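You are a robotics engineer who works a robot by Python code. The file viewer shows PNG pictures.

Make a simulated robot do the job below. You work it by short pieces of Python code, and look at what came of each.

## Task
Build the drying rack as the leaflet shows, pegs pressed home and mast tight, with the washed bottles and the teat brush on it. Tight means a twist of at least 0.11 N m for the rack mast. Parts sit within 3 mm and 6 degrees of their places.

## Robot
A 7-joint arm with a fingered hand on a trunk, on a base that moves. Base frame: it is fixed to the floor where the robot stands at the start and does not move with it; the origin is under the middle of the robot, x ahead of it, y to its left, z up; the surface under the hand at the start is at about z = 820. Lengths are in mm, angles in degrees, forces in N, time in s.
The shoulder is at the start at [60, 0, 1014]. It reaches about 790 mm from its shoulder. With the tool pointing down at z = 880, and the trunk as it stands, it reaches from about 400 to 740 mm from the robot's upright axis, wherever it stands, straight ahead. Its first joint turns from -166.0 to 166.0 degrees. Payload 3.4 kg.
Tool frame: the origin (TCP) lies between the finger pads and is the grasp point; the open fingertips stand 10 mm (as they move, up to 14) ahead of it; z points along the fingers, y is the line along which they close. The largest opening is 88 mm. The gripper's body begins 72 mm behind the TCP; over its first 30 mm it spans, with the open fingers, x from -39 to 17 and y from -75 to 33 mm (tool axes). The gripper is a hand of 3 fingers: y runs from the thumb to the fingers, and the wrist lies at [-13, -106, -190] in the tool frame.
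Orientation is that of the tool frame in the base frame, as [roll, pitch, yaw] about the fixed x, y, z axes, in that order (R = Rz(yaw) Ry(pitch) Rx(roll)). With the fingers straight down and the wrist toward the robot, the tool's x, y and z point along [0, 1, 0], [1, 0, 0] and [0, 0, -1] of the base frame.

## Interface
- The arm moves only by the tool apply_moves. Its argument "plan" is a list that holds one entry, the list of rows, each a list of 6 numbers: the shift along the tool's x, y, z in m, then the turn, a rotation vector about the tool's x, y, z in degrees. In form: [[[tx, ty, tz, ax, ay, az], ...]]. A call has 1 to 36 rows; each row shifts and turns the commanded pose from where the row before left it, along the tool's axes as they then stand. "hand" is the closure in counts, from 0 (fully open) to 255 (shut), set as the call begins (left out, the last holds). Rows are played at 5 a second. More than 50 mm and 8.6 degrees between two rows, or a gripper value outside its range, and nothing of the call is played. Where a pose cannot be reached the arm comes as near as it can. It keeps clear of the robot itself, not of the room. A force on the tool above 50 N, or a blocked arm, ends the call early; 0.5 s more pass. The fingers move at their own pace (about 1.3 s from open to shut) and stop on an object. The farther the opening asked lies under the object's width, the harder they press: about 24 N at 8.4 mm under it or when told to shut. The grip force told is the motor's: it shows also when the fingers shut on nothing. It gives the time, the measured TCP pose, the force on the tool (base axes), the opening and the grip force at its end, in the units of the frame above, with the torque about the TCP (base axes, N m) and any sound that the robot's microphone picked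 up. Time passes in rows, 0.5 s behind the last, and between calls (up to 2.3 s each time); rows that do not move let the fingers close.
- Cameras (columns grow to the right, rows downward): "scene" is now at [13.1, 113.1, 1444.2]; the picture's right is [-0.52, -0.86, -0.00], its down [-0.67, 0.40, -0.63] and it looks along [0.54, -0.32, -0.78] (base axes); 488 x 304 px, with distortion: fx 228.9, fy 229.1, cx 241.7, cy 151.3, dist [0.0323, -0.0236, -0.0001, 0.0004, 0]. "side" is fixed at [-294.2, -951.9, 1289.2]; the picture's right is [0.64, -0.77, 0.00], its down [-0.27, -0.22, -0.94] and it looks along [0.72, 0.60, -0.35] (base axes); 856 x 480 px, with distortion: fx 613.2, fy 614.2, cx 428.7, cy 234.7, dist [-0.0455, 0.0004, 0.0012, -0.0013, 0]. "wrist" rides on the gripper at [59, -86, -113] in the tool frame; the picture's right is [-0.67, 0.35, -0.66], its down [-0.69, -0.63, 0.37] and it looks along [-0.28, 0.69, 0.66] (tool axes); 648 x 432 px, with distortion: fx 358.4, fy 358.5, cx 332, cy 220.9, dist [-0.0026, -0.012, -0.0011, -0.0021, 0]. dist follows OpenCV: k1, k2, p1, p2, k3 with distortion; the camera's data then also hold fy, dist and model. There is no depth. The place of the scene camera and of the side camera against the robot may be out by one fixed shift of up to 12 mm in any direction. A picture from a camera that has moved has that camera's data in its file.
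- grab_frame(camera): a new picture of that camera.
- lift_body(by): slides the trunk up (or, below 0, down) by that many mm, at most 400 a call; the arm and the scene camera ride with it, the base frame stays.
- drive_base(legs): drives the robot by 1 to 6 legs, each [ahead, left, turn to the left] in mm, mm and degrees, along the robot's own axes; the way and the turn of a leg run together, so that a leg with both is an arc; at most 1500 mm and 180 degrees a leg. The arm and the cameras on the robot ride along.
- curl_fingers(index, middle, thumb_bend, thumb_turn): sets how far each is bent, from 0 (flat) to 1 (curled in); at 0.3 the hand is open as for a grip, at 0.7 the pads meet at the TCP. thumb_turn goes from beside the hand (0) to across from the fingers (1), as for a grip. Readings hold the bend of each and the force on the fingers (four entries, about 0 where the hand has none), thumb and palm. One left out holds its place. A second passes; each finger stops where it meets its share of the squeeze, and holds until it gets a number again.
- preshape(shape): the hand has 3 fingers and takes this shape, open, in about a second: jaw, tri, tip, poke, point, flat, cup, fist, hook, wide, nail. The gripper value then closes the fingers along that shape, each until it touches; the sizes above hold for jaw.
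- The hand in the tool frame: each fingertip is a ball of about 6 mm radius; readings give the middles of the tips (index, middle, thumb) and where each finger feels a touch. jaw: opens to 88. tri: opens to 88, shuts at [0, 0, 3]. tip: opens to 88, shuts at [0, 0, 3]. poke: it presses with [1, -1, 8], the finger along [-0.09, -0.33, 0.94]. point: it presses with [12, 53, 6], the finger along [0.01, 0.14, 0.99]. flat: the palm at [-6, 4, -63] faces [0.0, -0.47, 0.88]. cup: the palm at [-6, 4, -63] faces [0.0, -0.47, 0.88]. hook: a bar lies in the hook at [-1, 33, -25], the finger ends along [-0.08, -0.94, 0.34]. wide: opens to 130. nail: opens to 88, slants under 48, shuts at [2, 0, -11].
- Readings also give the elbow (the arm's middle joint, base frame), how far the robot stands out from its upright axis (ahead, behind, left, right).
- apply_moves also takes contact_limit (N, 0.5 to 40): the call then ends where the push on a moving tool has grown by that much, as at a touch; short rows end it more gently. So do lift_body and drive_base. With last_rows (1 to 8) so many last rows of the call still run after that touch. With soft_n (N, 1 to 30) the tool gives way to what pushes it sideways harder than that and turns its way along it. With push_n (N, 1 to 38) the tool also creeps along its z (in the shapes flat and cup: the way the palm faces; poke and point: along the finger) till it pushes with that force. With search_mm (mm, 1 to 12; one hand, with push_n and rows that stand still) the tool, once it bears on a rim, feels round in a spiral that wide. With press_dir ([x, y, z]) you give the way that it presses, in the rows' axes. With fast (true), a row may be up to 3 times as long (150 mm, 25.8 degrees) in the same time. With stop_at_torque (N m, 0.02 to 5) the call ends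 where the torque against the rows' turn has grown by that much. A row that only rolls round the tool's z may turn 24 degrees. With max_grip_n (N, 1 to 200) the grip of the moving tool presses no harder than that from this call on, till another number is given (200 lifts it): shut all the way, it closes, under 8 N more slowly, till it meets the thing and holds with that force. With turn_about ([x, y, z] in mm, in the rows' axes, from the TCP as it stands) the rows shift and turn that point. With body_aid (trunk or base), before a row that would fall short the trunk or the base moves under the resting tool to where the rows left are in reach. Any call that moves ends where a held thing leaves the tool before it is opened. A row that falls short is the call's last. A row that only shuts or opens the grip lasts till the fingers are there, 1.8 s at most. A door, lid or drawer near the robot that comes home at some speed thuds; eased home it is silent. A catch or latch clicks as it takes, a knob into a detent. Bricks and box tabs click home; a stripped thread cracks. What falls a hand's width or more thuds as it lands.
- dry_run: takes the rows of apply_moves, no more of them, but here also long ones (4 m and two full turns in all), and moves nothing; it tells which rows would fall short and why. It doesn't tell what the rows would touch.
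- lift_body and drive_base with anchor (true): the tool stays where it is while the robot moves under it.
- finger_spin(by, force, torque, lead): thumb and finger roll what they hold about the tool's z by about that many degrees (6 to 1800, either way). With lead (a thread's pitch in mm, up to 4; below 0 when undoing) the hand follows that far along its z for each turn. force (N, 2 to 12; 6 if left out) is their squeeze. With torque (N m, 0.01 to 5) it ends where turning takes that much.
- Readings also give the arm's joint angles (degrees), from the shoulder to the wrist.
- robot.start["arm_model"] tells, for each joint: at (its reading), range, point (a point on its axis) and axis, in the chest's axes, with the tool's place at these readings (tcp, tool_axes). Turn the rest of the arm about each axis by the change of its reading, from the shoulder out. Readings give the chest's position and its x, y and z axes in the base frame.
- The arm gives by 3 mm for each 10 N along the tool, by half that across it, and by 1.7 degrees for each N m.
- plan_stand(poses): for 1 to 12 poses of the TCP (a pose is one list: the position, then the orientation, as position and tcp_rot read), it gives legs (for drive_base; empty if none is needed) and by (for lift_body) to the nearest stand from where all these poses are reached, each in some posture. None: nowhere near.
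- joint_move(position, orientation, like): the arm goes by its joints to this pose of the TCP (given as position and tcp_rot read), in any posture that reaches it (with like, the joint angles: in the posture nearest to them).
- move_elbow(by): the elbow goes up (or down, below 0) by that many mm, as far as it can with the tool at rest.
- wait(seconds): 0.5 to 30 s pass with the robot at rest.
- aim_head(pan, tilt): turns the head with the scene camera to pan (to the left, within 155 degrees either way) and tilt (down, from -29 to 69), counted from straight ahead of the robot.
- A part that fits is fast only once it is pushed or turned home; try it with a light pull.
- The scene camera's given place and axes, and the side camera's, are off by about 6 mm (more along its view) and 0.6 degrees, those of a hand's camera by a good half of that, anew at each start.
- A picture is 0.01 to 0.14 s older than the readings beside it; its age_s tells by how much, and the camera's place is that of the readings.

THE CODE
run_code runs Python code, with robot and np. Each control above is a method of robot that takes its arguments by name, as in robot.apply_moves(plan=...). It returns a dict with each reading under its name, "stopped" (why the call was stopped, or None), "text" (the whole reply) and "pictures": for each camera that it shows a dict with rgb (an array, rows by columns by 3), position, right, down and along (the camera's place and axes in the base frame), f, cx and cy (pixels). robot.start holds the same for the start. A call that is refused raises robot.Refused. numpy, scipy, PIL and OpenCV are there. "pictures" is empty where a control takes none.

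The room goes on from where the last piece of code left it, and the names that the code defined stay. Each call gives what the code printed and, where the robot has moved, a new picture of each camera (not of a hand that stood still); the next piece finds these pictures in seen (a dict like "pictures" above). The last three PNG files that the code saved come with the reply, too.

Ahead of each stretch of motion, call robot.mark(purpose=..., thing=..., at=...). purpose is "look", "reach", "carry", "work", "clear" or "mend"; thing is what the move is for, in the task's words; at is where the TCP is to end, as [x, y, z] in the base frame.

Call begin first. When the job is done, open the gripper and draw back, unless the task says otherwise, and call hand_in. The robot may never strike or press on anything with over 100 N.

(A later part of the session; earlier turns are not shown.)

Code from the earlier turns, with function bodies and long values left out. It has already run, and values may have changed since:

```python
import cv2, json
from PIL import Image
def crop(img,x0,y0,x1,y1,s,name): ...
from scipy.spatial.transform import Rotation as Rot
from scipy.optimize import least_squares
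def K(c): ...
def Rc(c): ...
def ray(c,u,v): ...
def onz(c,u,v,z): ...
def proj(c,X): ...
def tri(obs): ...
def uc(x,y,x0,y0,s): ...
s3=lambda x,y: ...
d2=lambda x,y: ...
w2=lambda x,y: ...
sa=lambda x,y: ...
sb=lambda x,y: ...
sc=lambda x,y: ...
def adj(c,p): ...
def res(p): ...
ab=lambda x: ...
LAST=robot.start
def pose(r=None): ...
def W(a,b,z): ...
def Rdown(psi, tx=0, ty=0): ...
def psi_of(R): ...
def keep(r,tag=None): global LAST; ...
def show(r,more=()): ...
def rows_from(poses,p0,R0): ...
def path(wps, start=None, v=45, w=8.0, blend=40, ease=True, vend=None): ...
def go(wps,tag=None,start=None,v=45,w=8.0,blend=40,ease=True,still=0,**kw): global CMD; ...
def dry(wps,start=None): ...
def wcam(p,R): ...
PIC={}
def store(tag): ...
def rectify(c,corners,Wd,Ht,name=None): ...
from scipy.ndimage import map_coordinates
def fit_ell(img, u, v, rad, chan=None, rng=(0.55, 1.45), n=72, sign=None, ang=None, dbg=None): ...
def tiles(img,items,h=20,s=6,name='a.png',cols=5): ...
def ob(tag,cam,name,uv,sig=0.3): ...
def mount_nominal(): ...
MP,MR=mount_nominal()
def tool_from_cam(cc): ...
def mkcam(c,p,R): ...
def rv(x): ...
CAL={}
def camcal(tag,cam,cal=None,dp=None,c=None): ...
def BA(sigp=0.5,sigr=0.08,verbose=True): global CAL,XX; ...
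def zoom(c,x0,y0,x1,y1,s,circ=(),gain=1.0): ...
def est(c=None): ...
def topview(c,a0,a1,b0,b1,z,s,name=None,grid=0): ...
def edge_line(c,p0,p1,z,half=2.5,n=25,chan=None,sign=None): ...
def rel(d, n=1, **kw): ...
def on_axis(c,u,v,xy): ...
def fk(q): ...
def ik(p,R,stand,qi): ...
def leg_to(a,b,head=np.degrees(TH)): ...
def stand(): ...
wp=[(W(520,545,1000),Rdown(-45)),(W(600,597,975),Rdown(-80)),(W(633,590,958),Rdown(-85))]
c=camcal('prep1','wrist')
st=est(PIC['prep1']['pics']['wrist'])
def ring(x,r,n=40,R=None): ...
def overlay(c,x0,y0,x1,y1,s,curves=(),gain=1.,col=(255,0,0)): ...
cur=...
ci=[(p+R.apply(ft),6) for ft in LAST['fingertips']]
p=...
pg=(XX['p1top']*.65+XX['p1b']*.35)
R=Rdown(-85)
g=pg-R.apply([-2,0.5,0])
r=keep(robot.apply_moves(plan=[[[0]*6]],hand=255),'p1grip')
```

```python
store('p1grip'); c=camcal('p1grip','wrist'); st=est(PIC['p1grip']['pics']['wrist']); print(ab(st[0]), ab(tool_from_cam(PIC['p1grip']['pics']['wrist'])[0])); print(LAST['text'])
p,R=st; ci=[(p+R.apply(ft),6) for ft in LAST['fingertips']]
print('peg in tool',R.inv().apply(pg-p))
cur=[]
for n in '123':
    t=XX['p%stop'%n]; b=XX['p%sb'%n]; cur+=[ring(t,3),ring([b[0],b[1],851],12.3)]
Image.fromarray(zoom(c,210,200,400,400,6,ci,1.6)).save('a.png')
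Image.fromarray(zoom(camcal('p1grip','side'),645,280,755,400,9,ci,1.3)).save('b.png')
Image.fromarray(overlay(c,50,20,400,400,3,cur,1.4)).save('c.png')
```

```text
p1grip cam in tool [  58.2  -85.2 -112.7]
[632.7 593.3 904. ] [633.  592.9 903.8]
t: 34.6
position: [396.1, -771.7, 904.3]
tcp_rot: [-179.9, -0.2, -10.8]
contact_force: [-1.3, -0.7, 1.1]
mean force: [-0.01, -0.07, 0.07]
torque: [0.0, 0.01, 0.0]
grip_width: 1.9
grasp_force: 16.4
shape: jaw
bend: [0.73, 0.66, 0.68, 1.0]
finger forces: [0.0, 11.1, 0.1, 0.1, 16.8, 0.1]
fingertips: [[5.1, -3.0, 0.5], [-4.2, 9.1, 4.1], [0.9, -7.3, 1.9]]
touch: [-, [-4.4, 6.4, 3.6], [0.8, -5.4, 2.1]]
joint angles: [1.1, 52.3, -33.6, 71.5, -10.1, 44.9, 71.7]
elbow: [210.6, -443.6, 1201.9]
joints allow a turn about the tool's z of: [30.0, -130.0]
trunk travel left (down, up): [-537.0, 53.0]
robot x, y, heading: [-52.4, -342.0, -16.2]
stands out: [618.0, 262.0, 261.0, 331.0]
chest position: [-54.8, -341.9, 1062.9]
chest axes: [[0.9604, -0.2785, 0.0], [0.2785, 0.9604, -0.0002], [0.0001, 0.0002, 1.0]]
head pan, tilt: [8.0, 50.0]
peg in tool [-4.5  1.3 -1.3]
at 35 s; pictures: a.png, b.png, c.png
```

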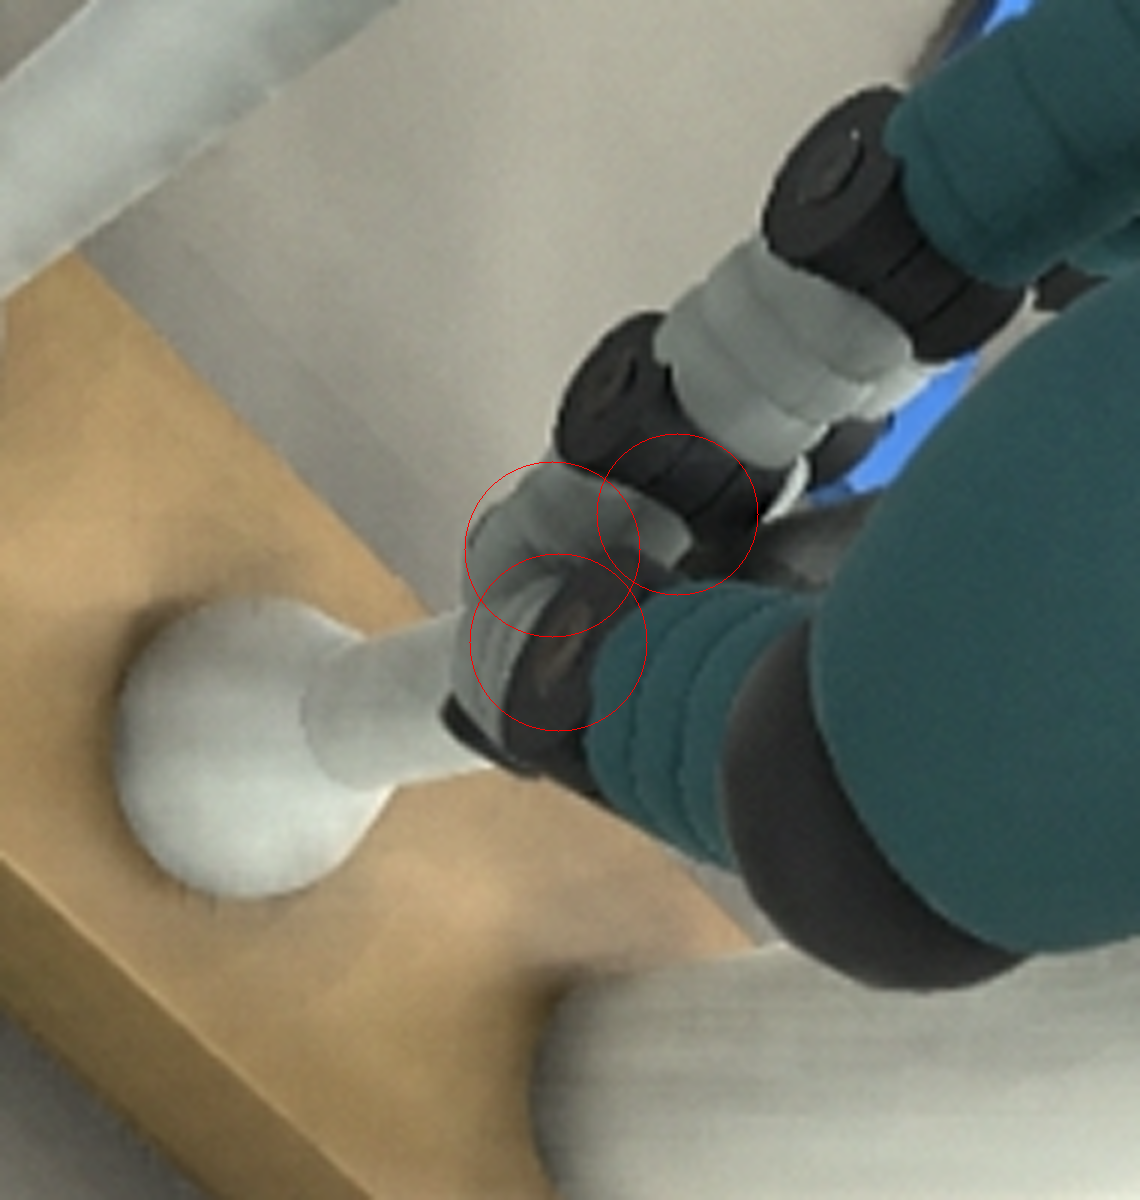

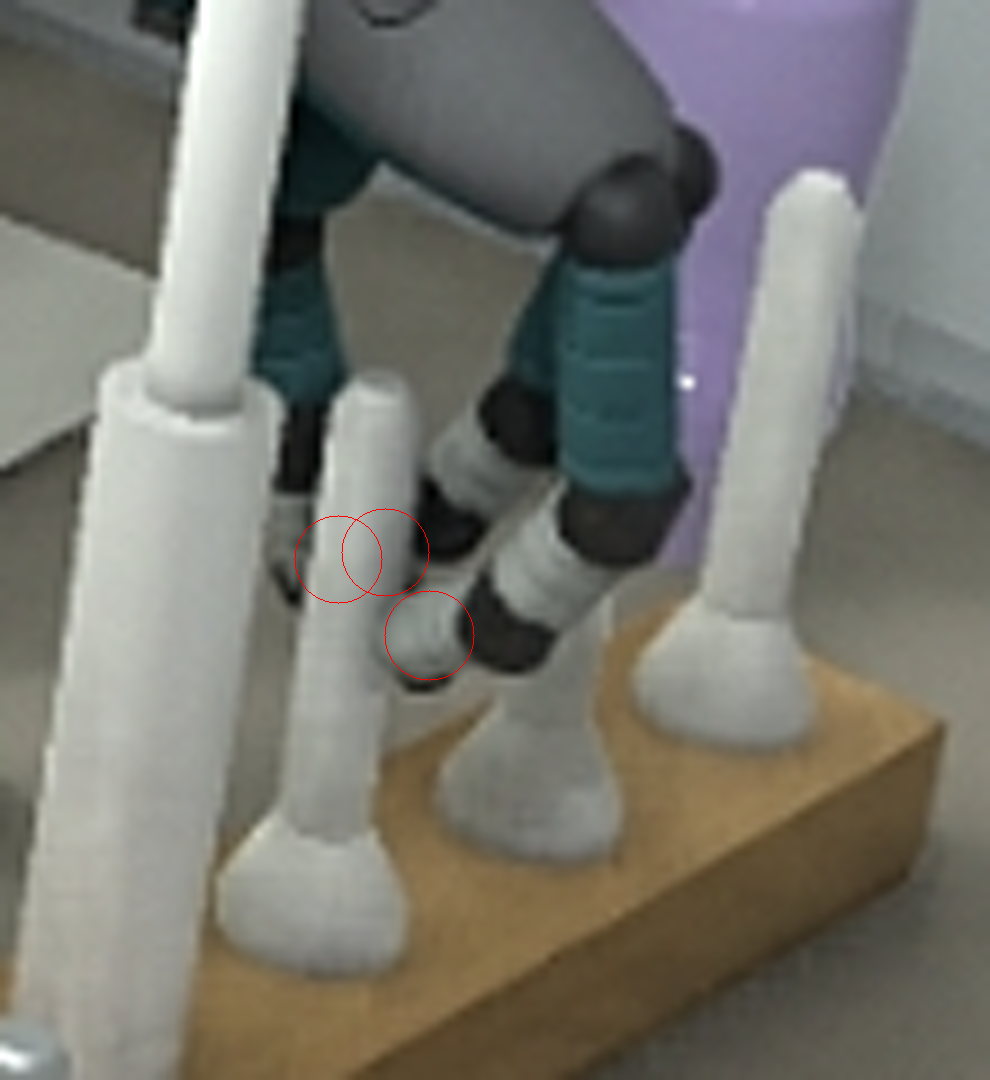

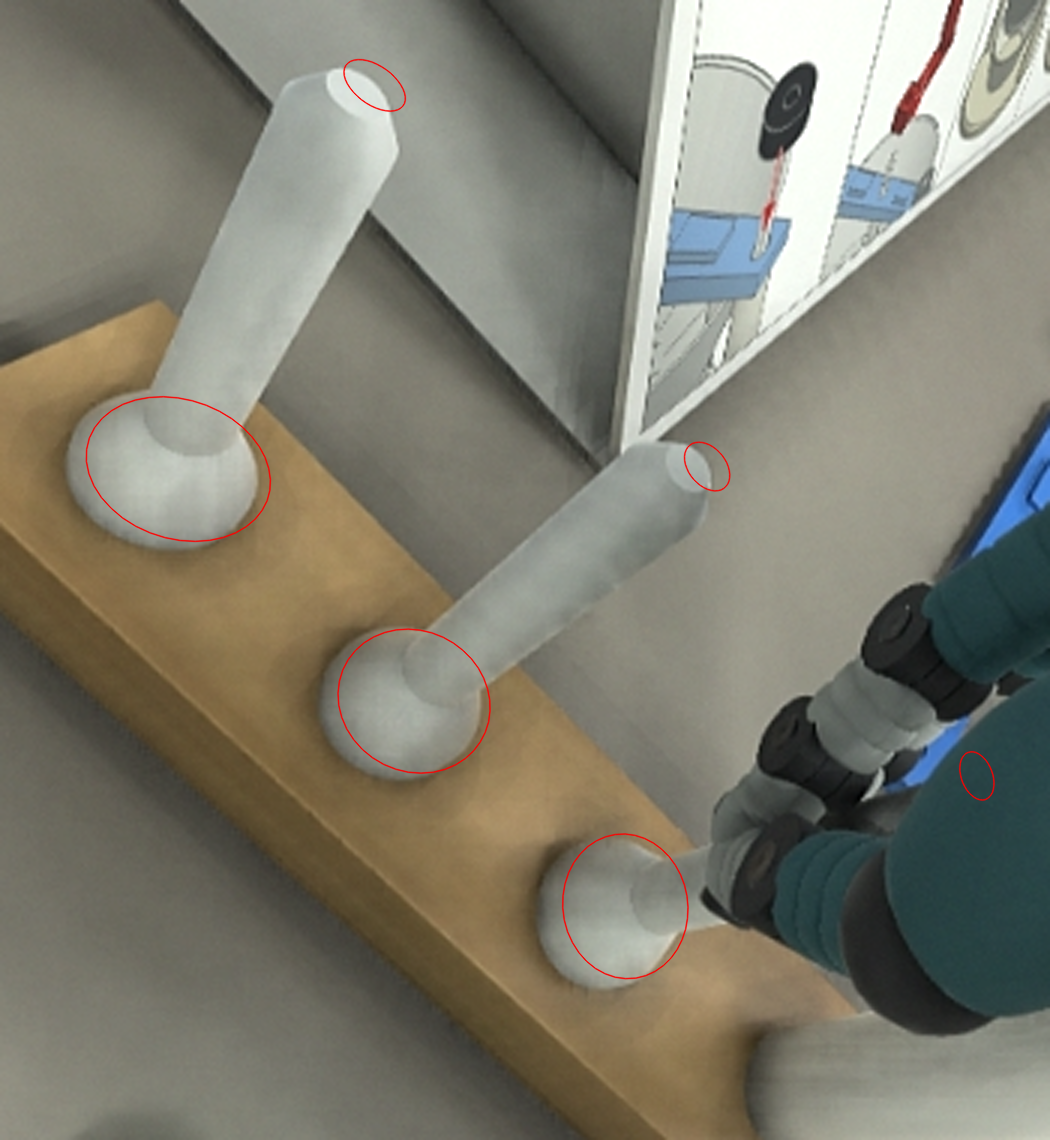

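```python
for n,p in dict(p2top=(689,467),p3top=(358,93),p2b=(401,703),p3b=(161,470)).items(): ob('p1grip','wrist',n,uc(*p,50,20,3),.35 if 'top' in n else .7)
ob('p1grip','wrist','blkBR',uc(160,300,50,20,3),.5); ob('prep1','wrist','blkBR',uc(190,203,30,115,4),.5); ob('matclear','side','blkBR',uc(992,633,585,255,6),.6)
ob('p1grip','wrist','L3BL',uc(622,462,50,20,3),.7); ob('prep1','wrist','L3BL',uc(752,355,30,115,4),.7)
ob('p1grip','wrist','blk',(416,136),.7); ob('prep1','wrist','blk',(382,155),.7)
ob('p1grip','wrist','red',(458,93.5),1); ob('prep1','wrist','red',(426.5,111),1)
BA(sigp=1.0,sigr=0.12)
def tool_cal(tag):
    p,R=tool_from_cam(PIC[tag]['pics']['wrist']); d=CAL.get((tag,'wrist'),np.zeros(6)); c0=np.array(PIC[tag]['pics']['wrist']['position']); R2=rv(d[3:])*R
    return c0+d[:3]-R2.apply(MP),R2
for t in('prep1','p1grip'): p,R=tool_cal(t); print(t,ab(p),psi_of(R),ab(R.as_matrix()[:,2])*57.3,np.round(CAL[(t,'wrist')],2).tolist())
for n in['p1top','p2top','p3top','p1b','p2b','p3b']: print(n,ab(XX[n]))
c=camcal('p1grip','wrist'); D=camcal('p1grip','side')
def plane(c,a,b): o,d1=ray(c,*a); _,d2=ray(c,*b); n=np.cross(d1,d2); return n/np.linalg.norm(n),o
n1,o1=plane(c,uc(250,748,210,200,6),uc(455,690,210,200,6)); n2,o2=plane(D,uc(374,400,645,280,9),uc(328,810,645,280,9))
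for z in(850,867,901,935):
    xy=np.linalg.solve(np.array([n1[:2],n2[:2]]),[n1@o1-n1[2]*z,n2@o2-n2[2]*z]); x=np.r_[xy,z]; print(z,ab(x),R.inv().apply(x-p))
print('orig peg in tool',R.inv().apply(XX['p1top']*.6+XX['p1b']*.4-p))
print('top via side',ab(onz(D,*uc(372,385,645,280,9),XX['p1top'][2])),'bell via wrist',ab(onz(c,*uc(250,748,210,200,6),XX['p1b'][2])))
A=PIC['prep1']['pics']['side']['rgb'];B=PIC['p1grip']['pics']['side']['rgb']
Image.fromarray(cv2.resize(np.abs(A.astype(int)-B)[300:450,590:770].clip(0,63).astype(np.uint8)*4,None,fx=5,fy=5)).save('a.png')
```

```text
cost 28.4 n 117
wrist [3.42, -2.08, 2.58, 0.18, -0.02, 0.2] [1.27, 1.12, 1.0, 0.14, 0.14, 0.12]
scene [-3.89, 3.32, 2.19, -0.07, 0.16, -0.17] [3.36, 3.62, 2.9, 0.25, 0.22, 0.17]
side [-1.57, 8.44, -6.09, 0.12, 0.25, 0.27] [3.3, 2.29, 3.7, 0.1, 0.21, 0.16]
prep1 [634.5 589.4 958.1] -84.88794054743728 [ -0.1  -0.2 -57.3] [0.2, -0.14, -1.01, 0.08, -0.18, 0.01]
p1grip [633.5 592.5 904.9] -84.91723437580119 [ -0.    0.1 -57.3] [-0.24, -0.02, 0.71, -0.17, 0.14, -0.02]
p1top [634.  589.7 933.9]
p2top [633.6 638.7 934.8]
p3top [633.8 688.4 934.6]
p1b [634.2 589.3 849.7]
p2b [634.  638.9 850.3]
p3b [634.  688.6 850.2]
850 [634.  588.4 850. ] [-4.3  0.1 54.9]
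867 [633.2 588.1 867. ] [-4.4 -0.6 37.9]
901 [631.7 587.7 901. ] [-4.6 -2.2  3.9]
935 [630.3 587.2 935. ] [ -4.9  -3.7 -30.1]
orig peg in tool [-3.   0.3  4.7]
top via side [631.6 584.3 933.9] bell via wrist [632.5 589.4 849.7]
at 35 s; pictures: a.png
```

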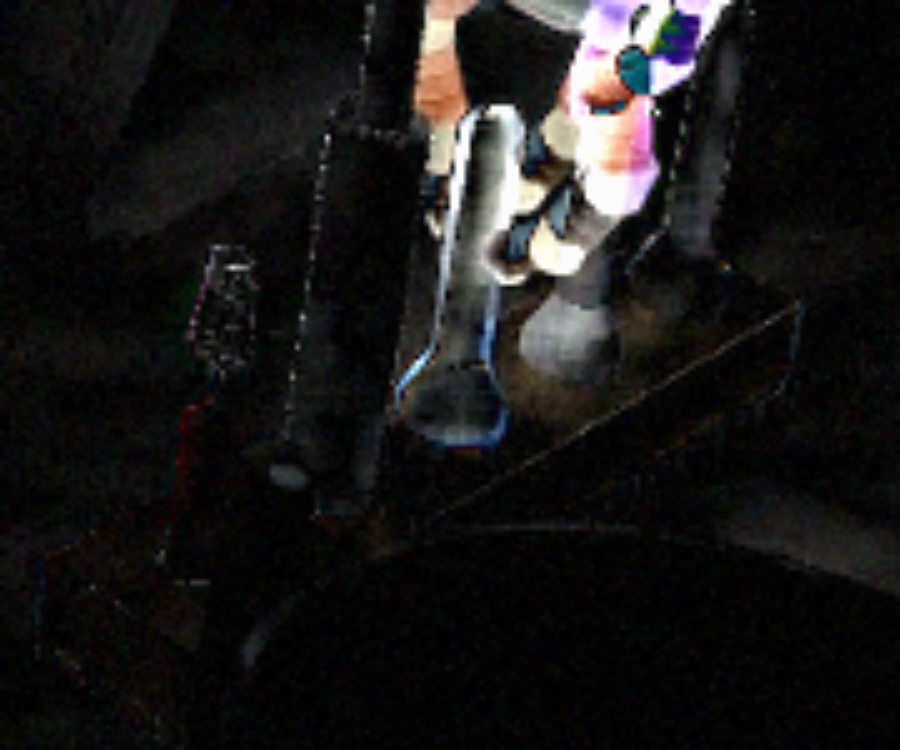

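```python
robot.mark(purpose='mend',thing='first peg',at=[float(v) for v in W(633.6,590.3,905)])
r=keep(robot.apply_moves(plan=[[[0]*6,[0]*6,[-0.00125,0,0,0,0,0],[-0.00125,0,0,0,0,0]]],hand=160)); show(r,['finger forces','fingertips'])
```

```text
t 37.0 stop: None | ab [634.1 590.5 903.3] psi -84.7 z-axis [-0.1  0.3] F [ 0.2  0.1 -0.6] T [0.01, 0.01, 0.01] w 32.8 gf 0.1
   finger forces [0.0, 0.0, 0.0, 0.0, 0.0, 0.0]
   fingertips [[5.1, 21.9, 3.3], [-9.2, 23.3, 3.5], [0.7, -22.6, 2.1]]
at 37 s; pictures: scene, wrist, side
```

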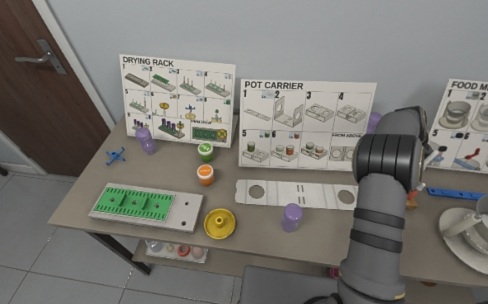

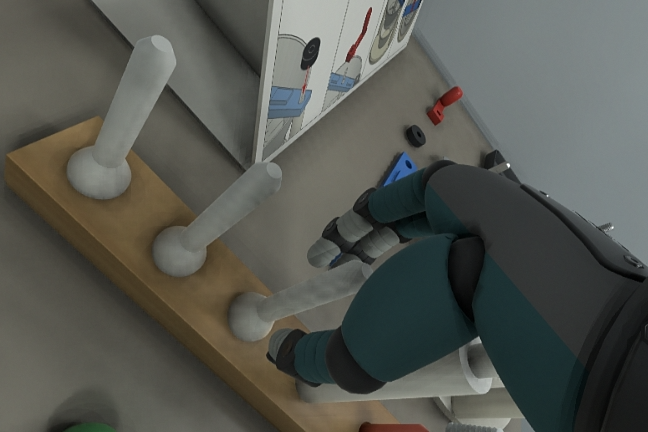

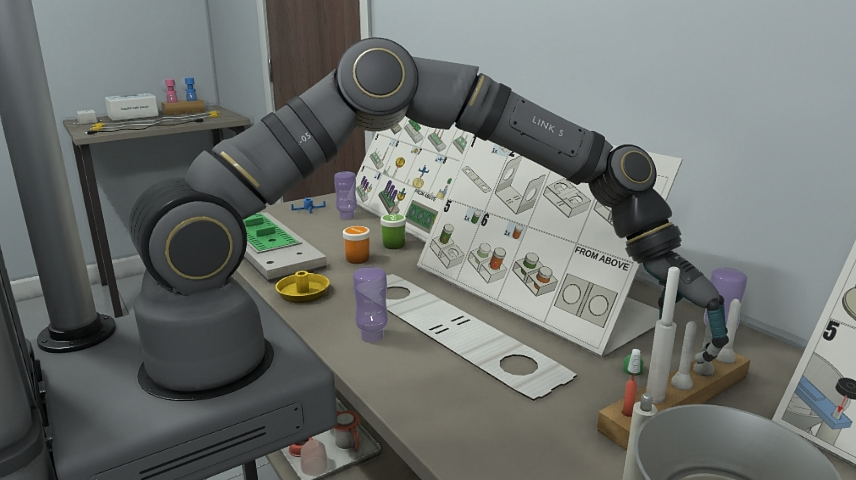

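```python
store('p1open'); c=camcal('p1open','wrist'); p,R=tool_from_cam(PIC['p1open']['pics']['wrist']); print(ab(p))
def toolcam(c=None):
    # calibrated wrist camera expressed in the tool frame
    c=c or seen['wrist']; return mkcam(c,MP+MR.apply(CAL['wrist'][:3]),MR*rv(CAL['wrist'][3:]))
tc=toolcam()
def axis_line(x,y,z0=-35,z1=60): return np.array([[x,y,z] for z in np.linspace(z0,z1,10)])
im=overlay(tc,210,200,400,400,6,[ring([-1,1,3],6),ring([-1,1,53],12.3),ring([-1,1,37],6),ring([-1,1,-27],6),axis_line(-1,1)],1.6)
for ft in LAST['fingertips']:
    q=np.array(ft); uv=proj(tc,q)[0]; rr=6*tc['f']/((q-tc['position'])@tc['along']); cv2.circle(im,(int((uv[0]-210+.5)*6),int((uv[1]-200+.5)*6)),int(rr*6),(0,255,0),1)
Image.fromarray(im).save('a.png')
ci=[(p+R.apply(ft),6) for ft in LAST['fingertips']]
Image.fromarray(zoom(camcal('p1open','side'),645,280,755,400,9,ci,1.3)).save('b.png')
```

```text
p1open cam in tool [  58.2  -86.6 -113.2]
[633.8 589.1 903.4]
at 37 s; pictures: a.png, b.png
```

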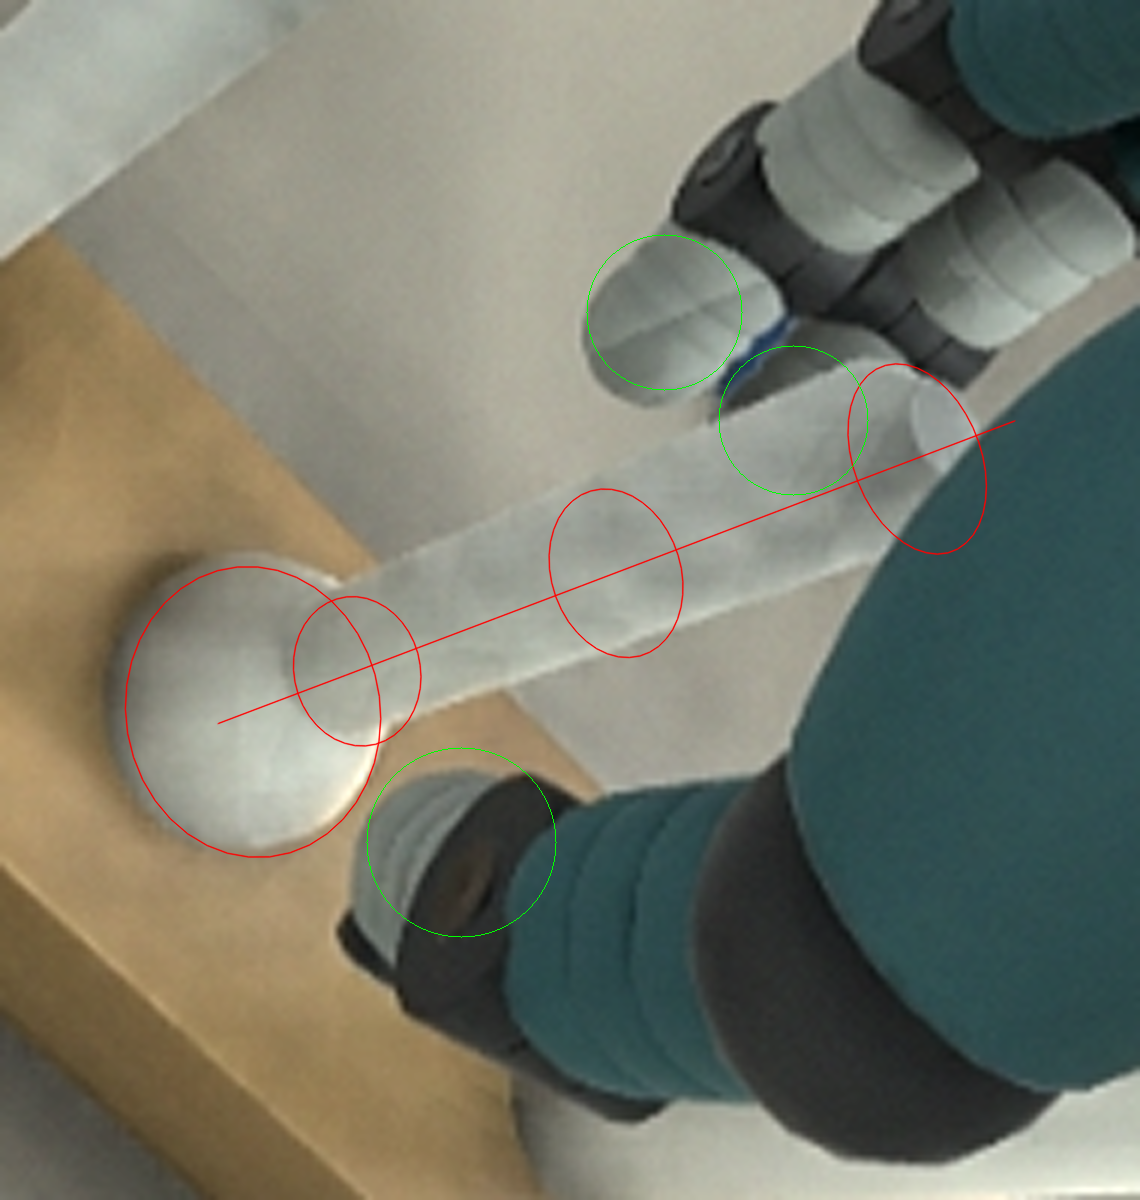

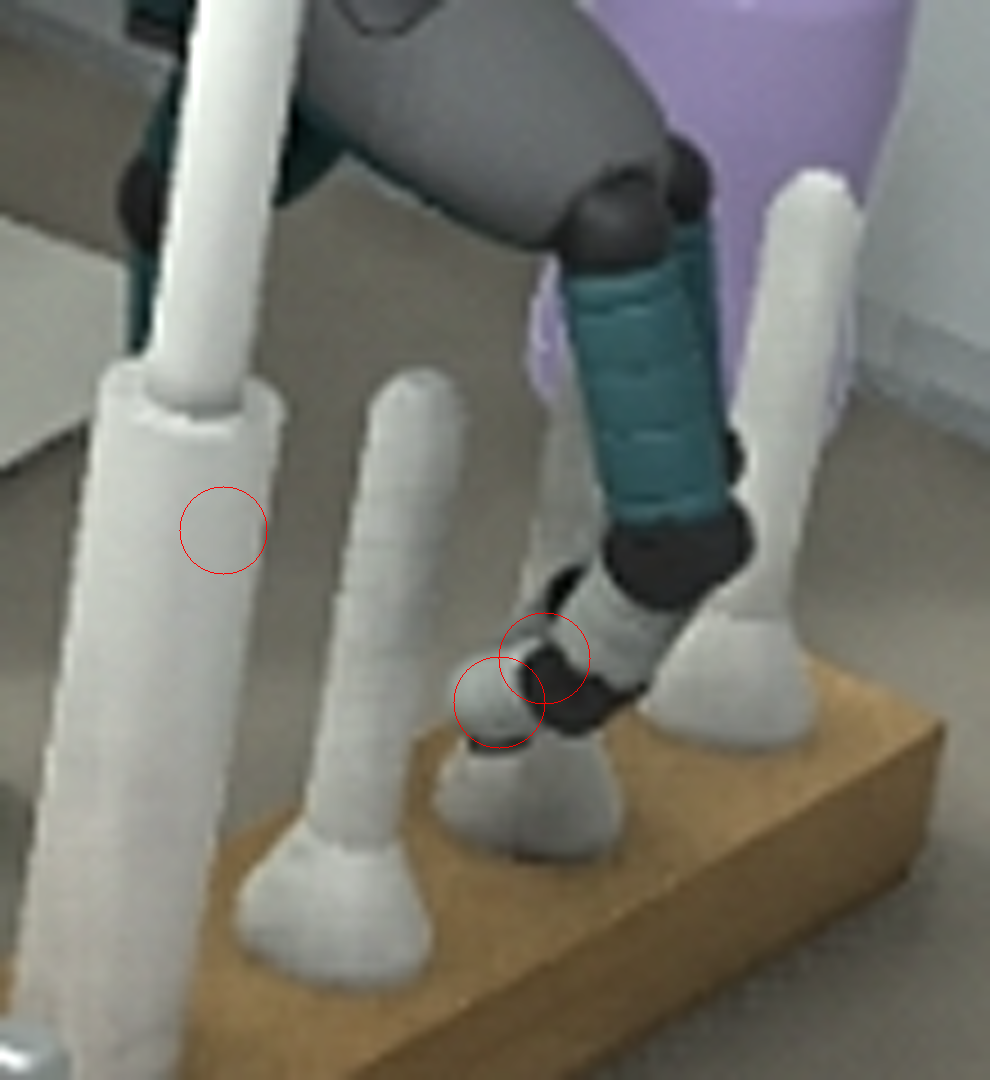

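```python
r=keep(robot.apply_moves(plan=[[[0]*6]],hand=255,max_grip_n=16),'p1grip2'); show(r,['finger forces','fingertips','bend'])
```

```text
t 38.8 stop: None | ab [633.3 590.5 903.1] psi -84.7 z-axis [-0.1  0.3] F [ 0.   0.6 -0.7] T [0.0, 0.01, 0.01] w 6.1 gf 15.4
   finger forces [8.7, 3.1, 0.0, 0.1, 10.5, 0.0]
   fingertips [[5.4, 9.4, 2.3], [-9.2, 3.5, 2.6], [-0.1, -9.3, 1.0]]
   bend [0.68, 0.71, 0.66, 1.0]
   > touch: [[3.2, 5.9, 3.0], [-4.6, 2.7, 2.6], [0.6, -4.3, 1.7]]
at 39 s; pictures: scene, wrist, side
```

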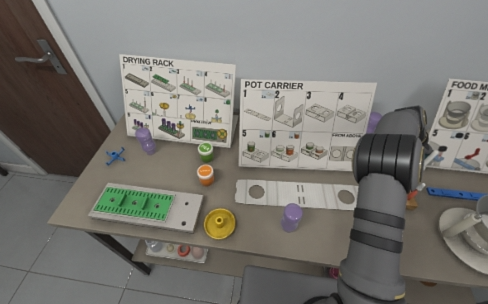

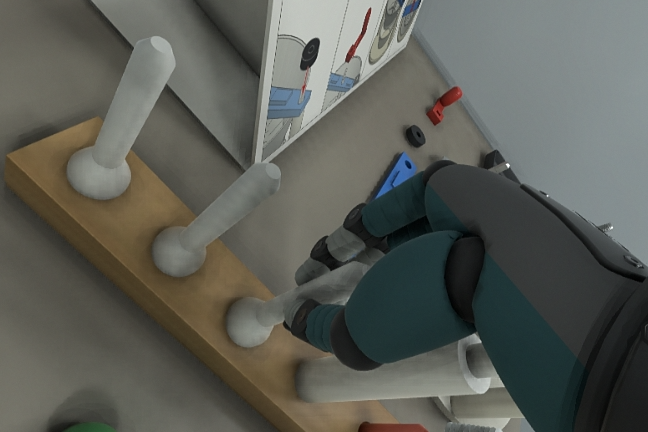

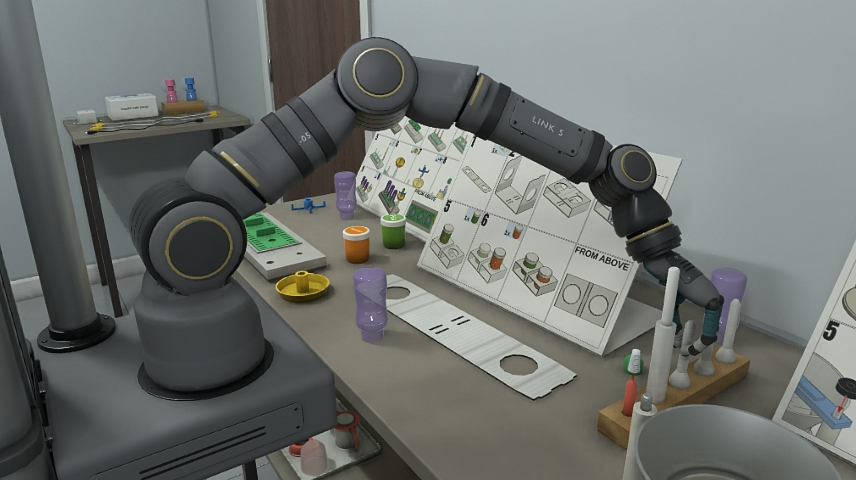

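```python
store('p1grip2')
robot.mark(purpose='carry',thing='first peg',at=[float(v) for v in W(-274,356,903)])
r=rel((0,0,32),4,contact_limit=8,more=['finger forces','fingertips'])
```

```text
p1grip2 cam in tool [  60.   -85.4 -113.4]
t 40.5 stop: None | ab [633.8 590.1 935.8] psi -84.7 z-axis [-0.1  0.3] F [ 0.3  0.4 -0.5] T [-0.02, 0.02, 0.03] w 3.1 gf 11.8
   finger forces [9.4, 5.3, 0.0, 0.0, 10.1, 0.0]
   fingertips [[5.6, 9.3, 3.6], [-9.0, 1.5, 2.7], [-0.1, -9.3, 1.0]]
   > touch: [[3.6, 6.8, 2.0], [-4.7, 1.9, 2.9], [0.8, -4.5, 1.7]]
at 40 s; pictures: scene, wrist, side
```

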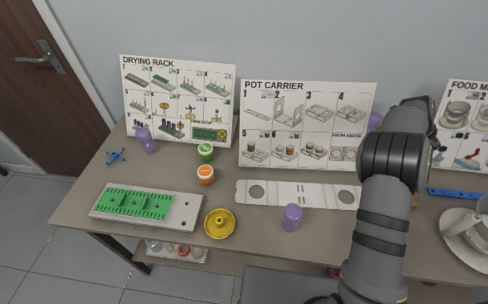

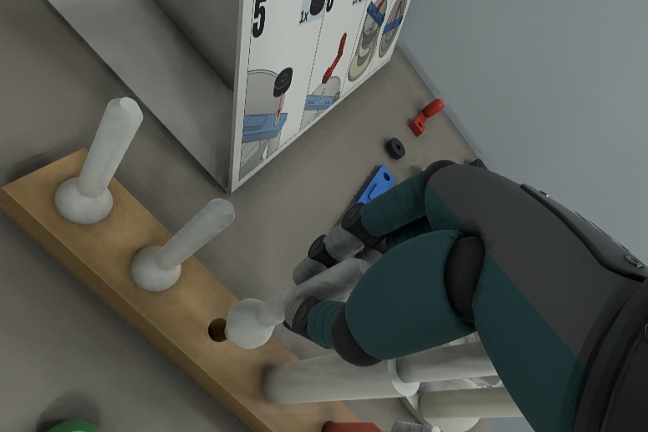

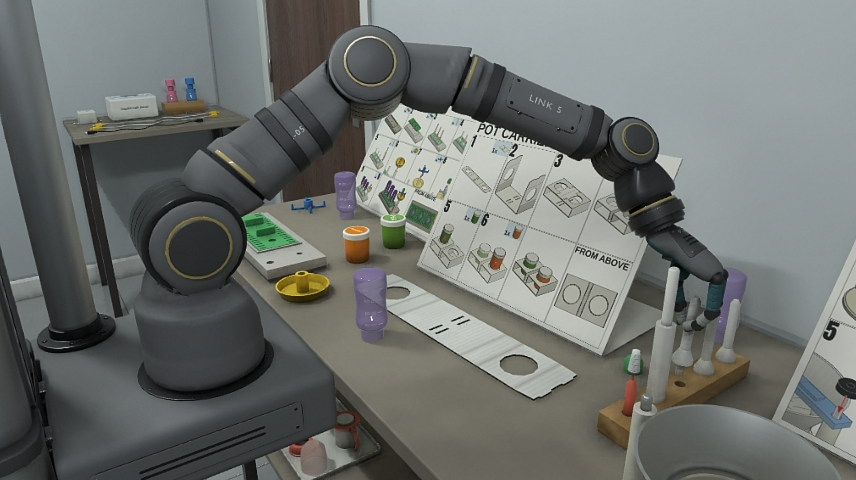

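```python
store('p1up'); tc=toolcam(); st=est(PIC['p1up']['pics']['wrist'])
Image.fromarray(overlay(tc,195,230,385,370,7,[],1.6)).save('a.png')
D=camcal('p1up','side')
Image.fromarray(zoom(D,655,285,735,400,10,[],1.3)).save('b.png')
```

```text
p1up cam in tool [  58.7  -86.6 -113.2]
at 40 s; pictures: a.png, b.png
```

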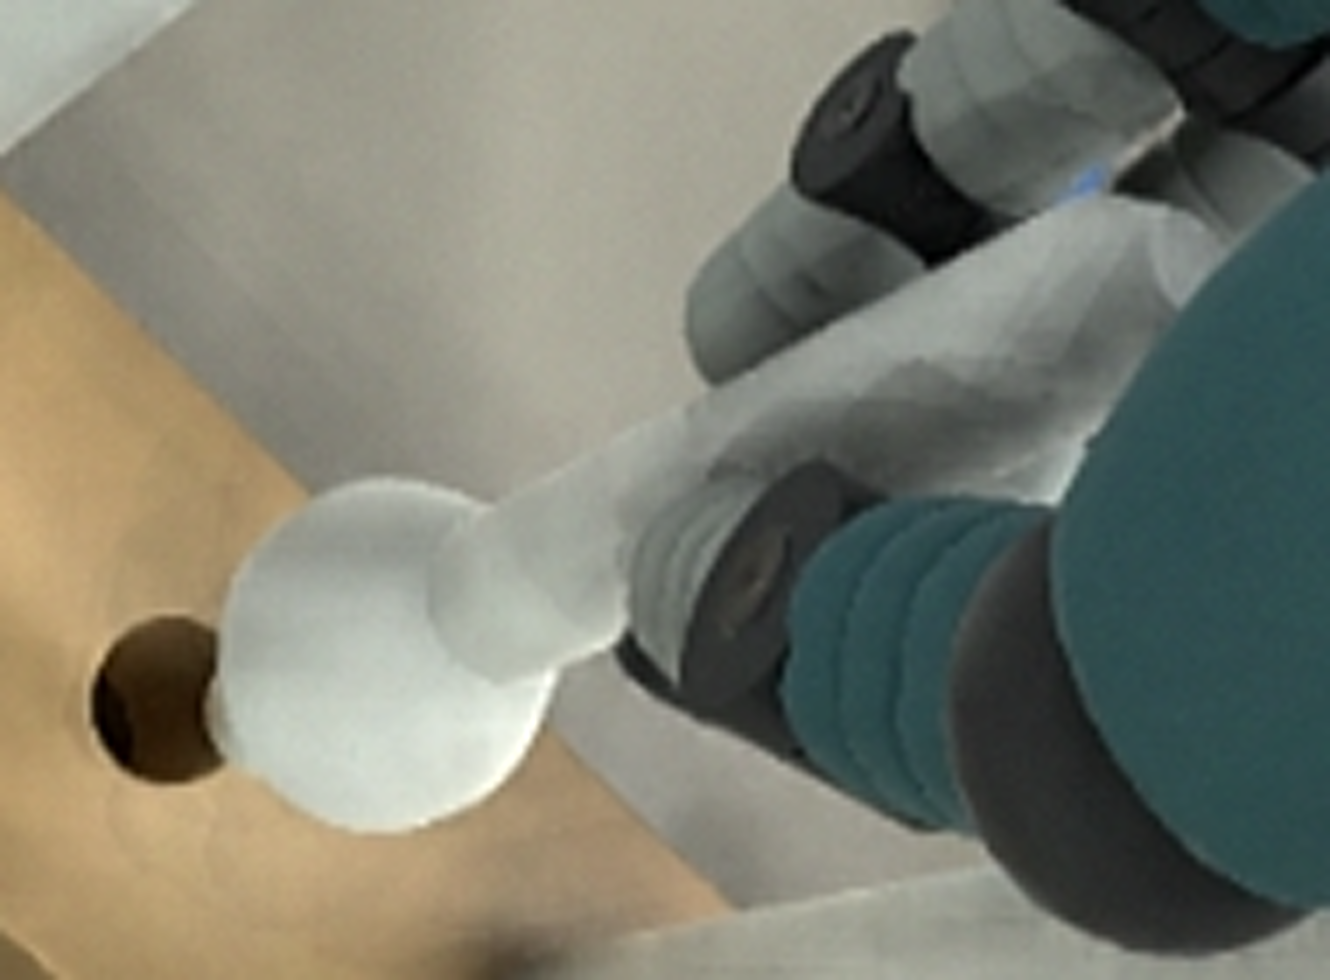

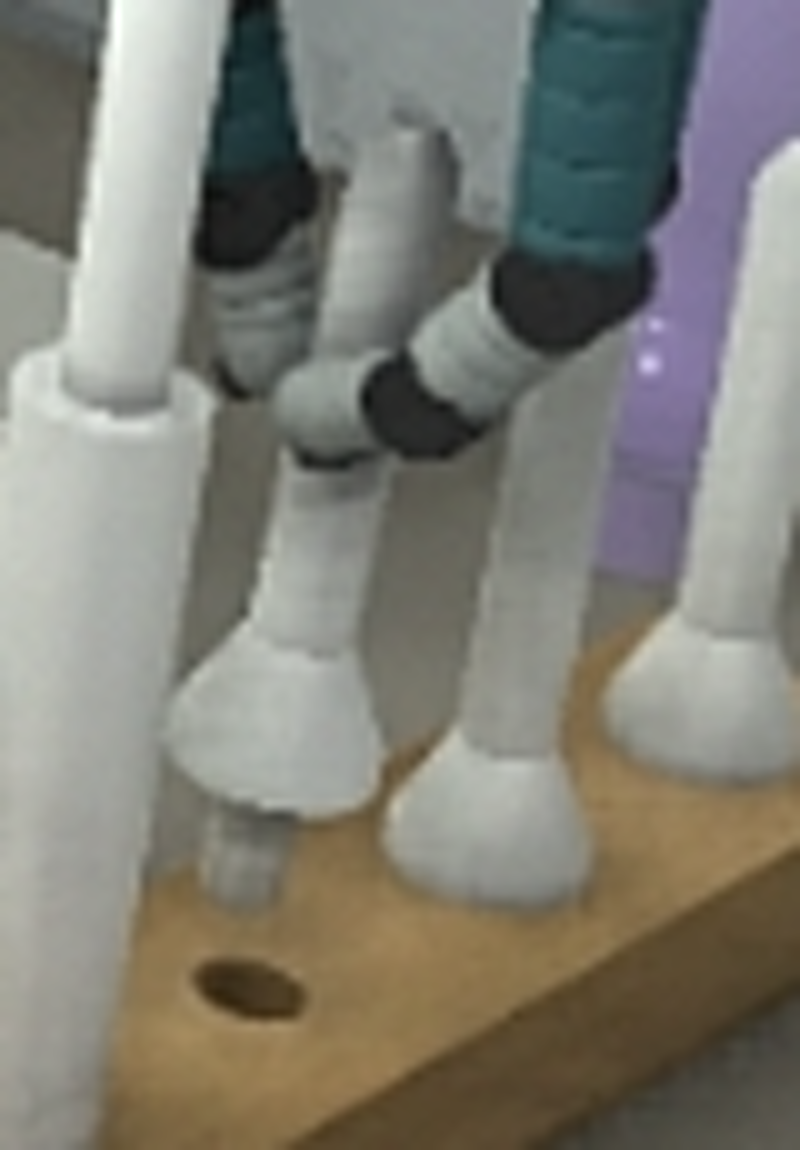

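```python
def axis_R(tx,ty,R0):  # part frame: z = part's up
    return R0*rv([tx,ty,0])
def sil_points(c,prof,x,R,step=2.0):
    S=6; rings=[proj(c,x+R.apply(ring([0,0,h],max(r,.01),48))) for r,h in prof]; allp=np.vstack(rings); lo=allp.min(0)-3; sz=((allp.max(0)+3-lo)*S).astype(int)
    m=np.zeros((sz[1],sz[0]),np.uint8)
    for a,b in zip(rings,rings[1:]): cv2.fillConvexPoly(m,cv2.convexHull(((np.vstack([a,b])-lo)*S*8).astype(np.int32)),255,cv2.LINE_8,3)
    ct=max(cv2.findContours(m,cv2.RETR_EXTERNAL,cv2.CHAIN_APPROX_NONE)[0],key=len)[:,0,:]/S+lo
    t=np.roll(ct,-8,0)-np.roll(ct,8,0); n=np.c_[t[:,1],-t[:,0]]; n/=np.linalg.norm(n,axis=1)[:,None]+1e-9
    k=int(step*S); return ct[::k],n[::k]
def rays(c,uv):
    p=cv2.undistortPoints(np.array(uv,float)[:,None,:],K(c),np.array(c['dist'],float))[:,0]; d=np.c_[p,np.ones(len(p))]@Rc(c); return d/np.linalg.norm(d,axis=1)[:,None]
def sil_res(c,prof,x,R,d):
    o=R.inv().apply(np.array(c['position'])-x); d=R.inv().apply(d); pr=np.array(prof,float); hs=np.concatenate([np.linspace(a,b,12,endpoint=False) for a,b in zip(pr[:-1,1],pr[1:,1])]+[pr[-1:,1]]); rs=np.concatenate([np.linspace(a,b,12,endpoint=False) for a,b in zip(pr[:-1,0],pr[1:,0])]+[pr[-1:,0]])
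    t=(hs[None,:]-o[2])/d[:,2:3]; rho=np.hypot(o[0]+t*d[:,0:1],o[1]+t*d[:,1:2]); best=(rho-rs).min(1)
    ts=-(d[:,:2]@o[:2])/(d[:,:2]**2).sum(1); hh=o[2]+ts*d[:,2]; rr=np.hypot(o[0]+ts*d[:,0],o[1]+ts*d[:,1]); ins=(hh>hs.min())&(hh<hs.max())
    return np.where(ins,np.minimum(best,rr-np.interp(hh,hs,rs)),best)
def find_edges(c,uv,n,half,chan=None,thr=3):
    I=c['rgb'].astype(float); s=np.arange(-half,half+.01,.1); U=uv[:,0:1]+n[:,0:1]*s; V=uv[:,1:2]+n[:,1:2]*s
    chs=[I[...,k] for k in range(3)] if chan is None else [I@np.array(chan,float)]
    g=np.sqrt(sum(np.gradient(map_coordinates(cv2.GaussianBlur(ch,(0,0),.6),[V,U],order=3,mode='nearest'),axis=1)**2 for ch in chs))*10
    j=g.argmax(1); i=np.arange(len(uv)); ok=(j>0)&(j<len(s)-1)&(g[i,j]>thr)&(U[i,j]>1)&(V[i,j]>1)&(U[i,j]<I.shape[1]-2)&(V[i,j]<I.shape[0]-2)
    return np.c_[U[i,j],V[i,j]][ok]
def fit_part(views,prof,x0,R0,prior=None,halves=(5,3,2),name=None,s=6,gain=1.5,free_tilt=True,t0=(0,0)):
    # views: list of (cam, keep(uv)->bool mask, weight); returns origin, rotation
    v=np.r_[x0,t0].astype(float)
    for hf in halves:
        E=[]
        for c,kp,wt in views:
            uv,n=sil_points(c,prof,v[:3],axis_R(v[3],v[4],R0),1.5); k=kp(uv); E.append(find_edges(c,uv[k],n[k],hf if wt>=1 else min(hf,3)))
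        Ds=[rays(c,e) for (c,_,_),e in zip(views,E)]
        def f(v):
            R=axis_R(v[3],v[4],R0); r=[sil_res(c,prof,v[:3],R,d)/0.3*wt for (c,_,wt),d in zip(views,Ds)]
            if prior: r.append(np.atleast_1d(prior(v[:3],R))*3)
            if not free_tilt: r.append(v[3:]*100)
            return np.concatenate(r)
        so=least_squares(f,v,loss='soft_l1',diff_step=None,x_scale=1); v=so.x
    R=axis_R(v[3],v[4],R0)
    if name:
        T=[]
        for (c,_,_),e in zip(views,E):
            uv,_=sil_points(c,prof,v[:3],R,.5); lo=np.maximum(uv.min(0)-12,0).astype(int); hi=np.minimum(uv.max(0)+12,c['rgb'].shape[1::-1]).astype(int); sc_=min(s,max(2,int(900/max(hi-lo))))
            im=zoom(c,lo[0],lo[1],hi[0],hi[1],sc_,gain=gain)
            for q in uv: cv2.circle(im,tuple(((q-lo+.5)*sc_).astype(int).tolist()),0,(255,0,0),-1)
            for q in e: cv2.circle(im,tuple(((q-lo+.5)*sc_).astype(int).tolist()),1,(0,255,0),-1)
            T.append(im)
        H=max(t.shape[0] for t in T); Image.fromarray(np.hstack([np.pad(t,((0,H-t.shape[0]),(0,0),(0,0))) for t in T])).save(name)
    print('fit origin',np.round(v[:3],2).tolist(),'up',np.round(R.as_matrix()[:,2]*57.3,1).tolist(),'rms %.2f'%(np.sqrt(np.median(so.fun**2))*.3),[len(e) for e in E])
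    return v[:3],R
def inpoly(poly,inside=True):
    P_=np.array(poly,np.float32)
    return lambda uv:np.array([(cv2.pointPolygonTest(P_,(float(u),float(v)),False)>=0)==inside for u,v in uv])
ALL=lambda uv:np.ones(len(uv),bool)
PEG=[(4,-19),(5,-18),(5,-0.01),(12.2,0),(12.2,2),(11.3,5),(9.3,10),(6.2,16),(6,16.1),(6,80),(2.8,85)]
for t in('prep1','p1open'):
    c=camcal(t,'wrist'); x,R=fit_part([(c,ALL,1)],PEG[3:],W(634,639,850),Rot.identity(),prior=lambda x,R:[(x[2]-849.5)/1],name='a.png' if t=='prep1' else None); print(ab(x))
thumb=inpoly([(280,300),(318,290),(345,290),(352,262),(420,220),(420,400),(280,400)],False)
UP=Rot.from_euler('x',180,degrees=True)
x,R=fit_part([(toolcam(PIC['p1open']['pics']['wrist']),inpoly([(262,318),(300,325),(345,305),(362,262),(420,220),(420,400),(262,400)],False),1)],PEG[3:],[0,1,53.5],UP,prior=lambda x,R:[(x[2]-53.6)/1],name='b.png')
x,R=fit_part([(toolcam(),thumb,1)],PEG,[-1,-1,53],UP,prior=lambda x,R:[(x[2]-53.5)/1],name='c.png')
print('at grip',x+R.apply([0,0,x[2]-2.5]),'stub',x+R.apply([0,0,-19]))
```

```text
fit origin [438.66, -786.42, 849.55] up [-0.0, 0.4, 57.3] rms 0.08 [149]
[634.4 639.1 849.5]
fit origin [437.98, -784.73, 849.59] up [0.0, 0.1, 57.3] rms 0.12 [203]
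[633.  638.  849.6]
fit origin [0.05, 1.19, 53.66] up [0.1, -0.1, -57.3] rms 0.09 [169]
fit origin [-0.29, -3.36, 51.37] up [0.9, -0.6, -57.3] rms 0.16 [108]
at grip [ 0.5 -3.9  2.5] stub [-0.6 -3.2 70.4]
at 40 s; pictures: a.png, b.png, c.png
```

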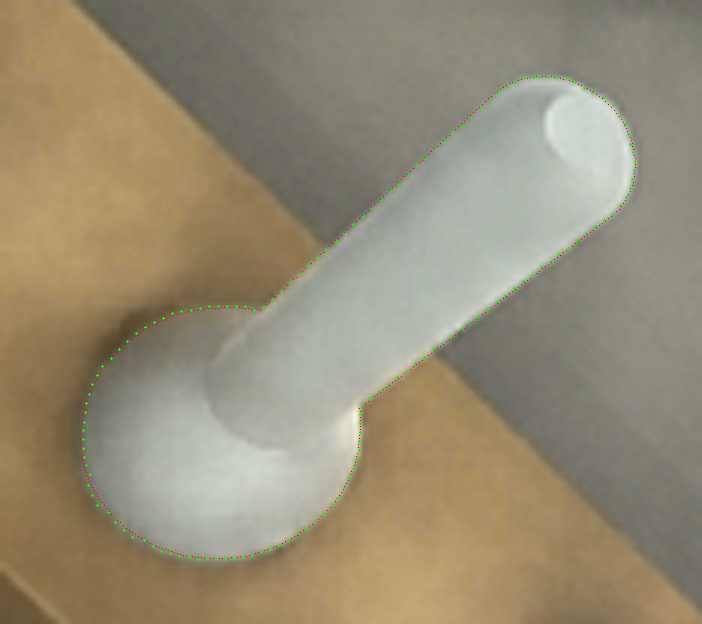

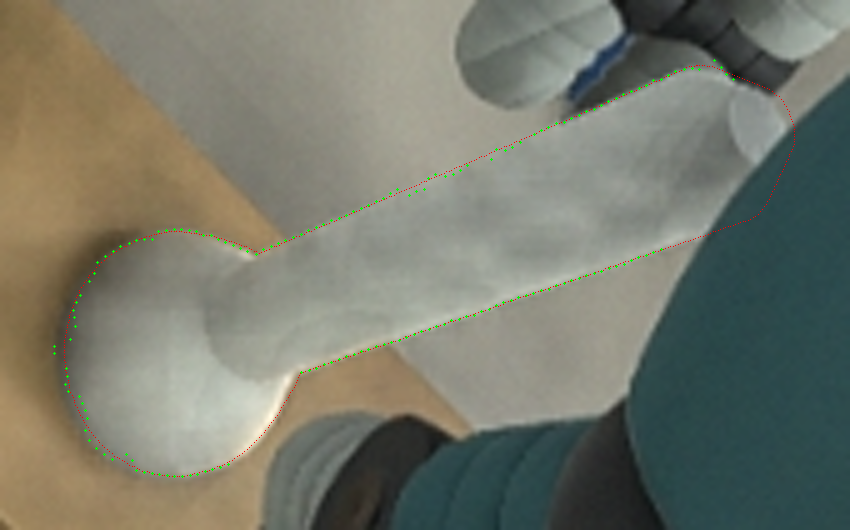

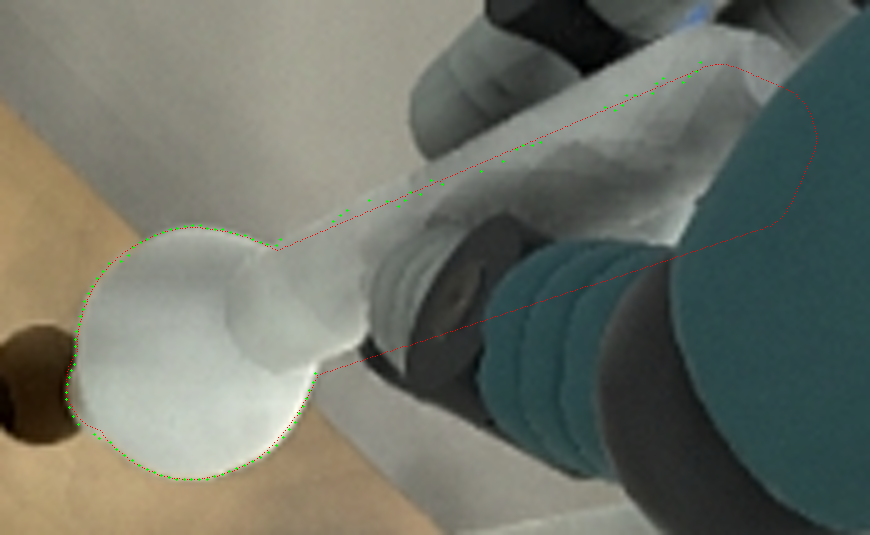

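```python
def peg_in_hand(c,L,inits=((0,0),(5,1),(-4,0),(0,4),(0,-4)),name='a.png',prof=None,G=(0.3,1,2.5),mask=None,sigL=1.0):
    prof=prof or PEG; tc=toolcam(c); best=None; G=np.array(G,float); mask=mask or thumb
    import io,contextlib
    for t0 in inits:
        R=axis_R(*t0,UP); x0=G-R.apply([0,0,L-G[2]])
        with contextlib.redirect_stdout(io.StringIO()):
            x,R=fit_part([(tc,mask,1)],prof,x0,UP,t0=t0,halves=(7,4,2),prior=lambda x,R:np.r_[(x[2]-L)/sigL,((x+R.apply([0,0,x[2]-G[2]]))[:2]-G[:2])/2.5])
        uv,n=sil_points(tc,prof,x,R,1.5); k=mask(uv); I=cv2.GaussianBlur(tc['rgb'].astype(float),(0,0),.6)
        gs=np.sqrt(sum((map_coordinates(I[...,j],(uv[k]+n[k]*.7).T[::-1],order=1)-map_coordinates(I[...,j],(uv[k]-n[k]*.7).T[::-1],order=1))**2 for j in range(3)))
        sc_=np.sqrt(gs).mean()
        if best is None or sc_>best[0]: best=(sc_,x,R)
    _,x,R=best; t=np.degrees((UP.inv()*R).as_rotvec())[:2]
    x,R=fit_part([(tc,mask,1)],prof,x,UP,t0=t,halves=(2,1.5),prior=lambda x,R:np.r_[(x[2]-L)/sigL,((x+R.apply([0,0,x[2]-G[2]]))[:2]-G[:2])/2.5],name=name)
    print('at grip',x+R.apply([0,0,x[2]-G[2]]),'tip',x+R.apply([0,0,prof[0][1]])); return x,R
xh,Rh=peg_in_hand(seen['wrist'],53.0)
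p,R=st; D=camcal('p1up','side')
uv,_=sil_points(D,PEG,p+R.apply(xh),R*Rh,.5); im=zoom(D,655,285,735,400,10,[],1.3)
for q in uv: cv2.circle(im,tuple(((q-[655,285]+.5)*10).astype(int).tolist()),1,(255,0,0),-1)
Image.fromarray(im).save('b.png')
```

```text
fit origin [-0.47, -3.21, 51.84] up [2.5, 1.3, -57.2] rms 0.08 [143]
at grip [ 1.7 -2.1  2.6] tip [-1.3 -3.6 70.8]
at 40 s; pictures: a.png, b.png
```

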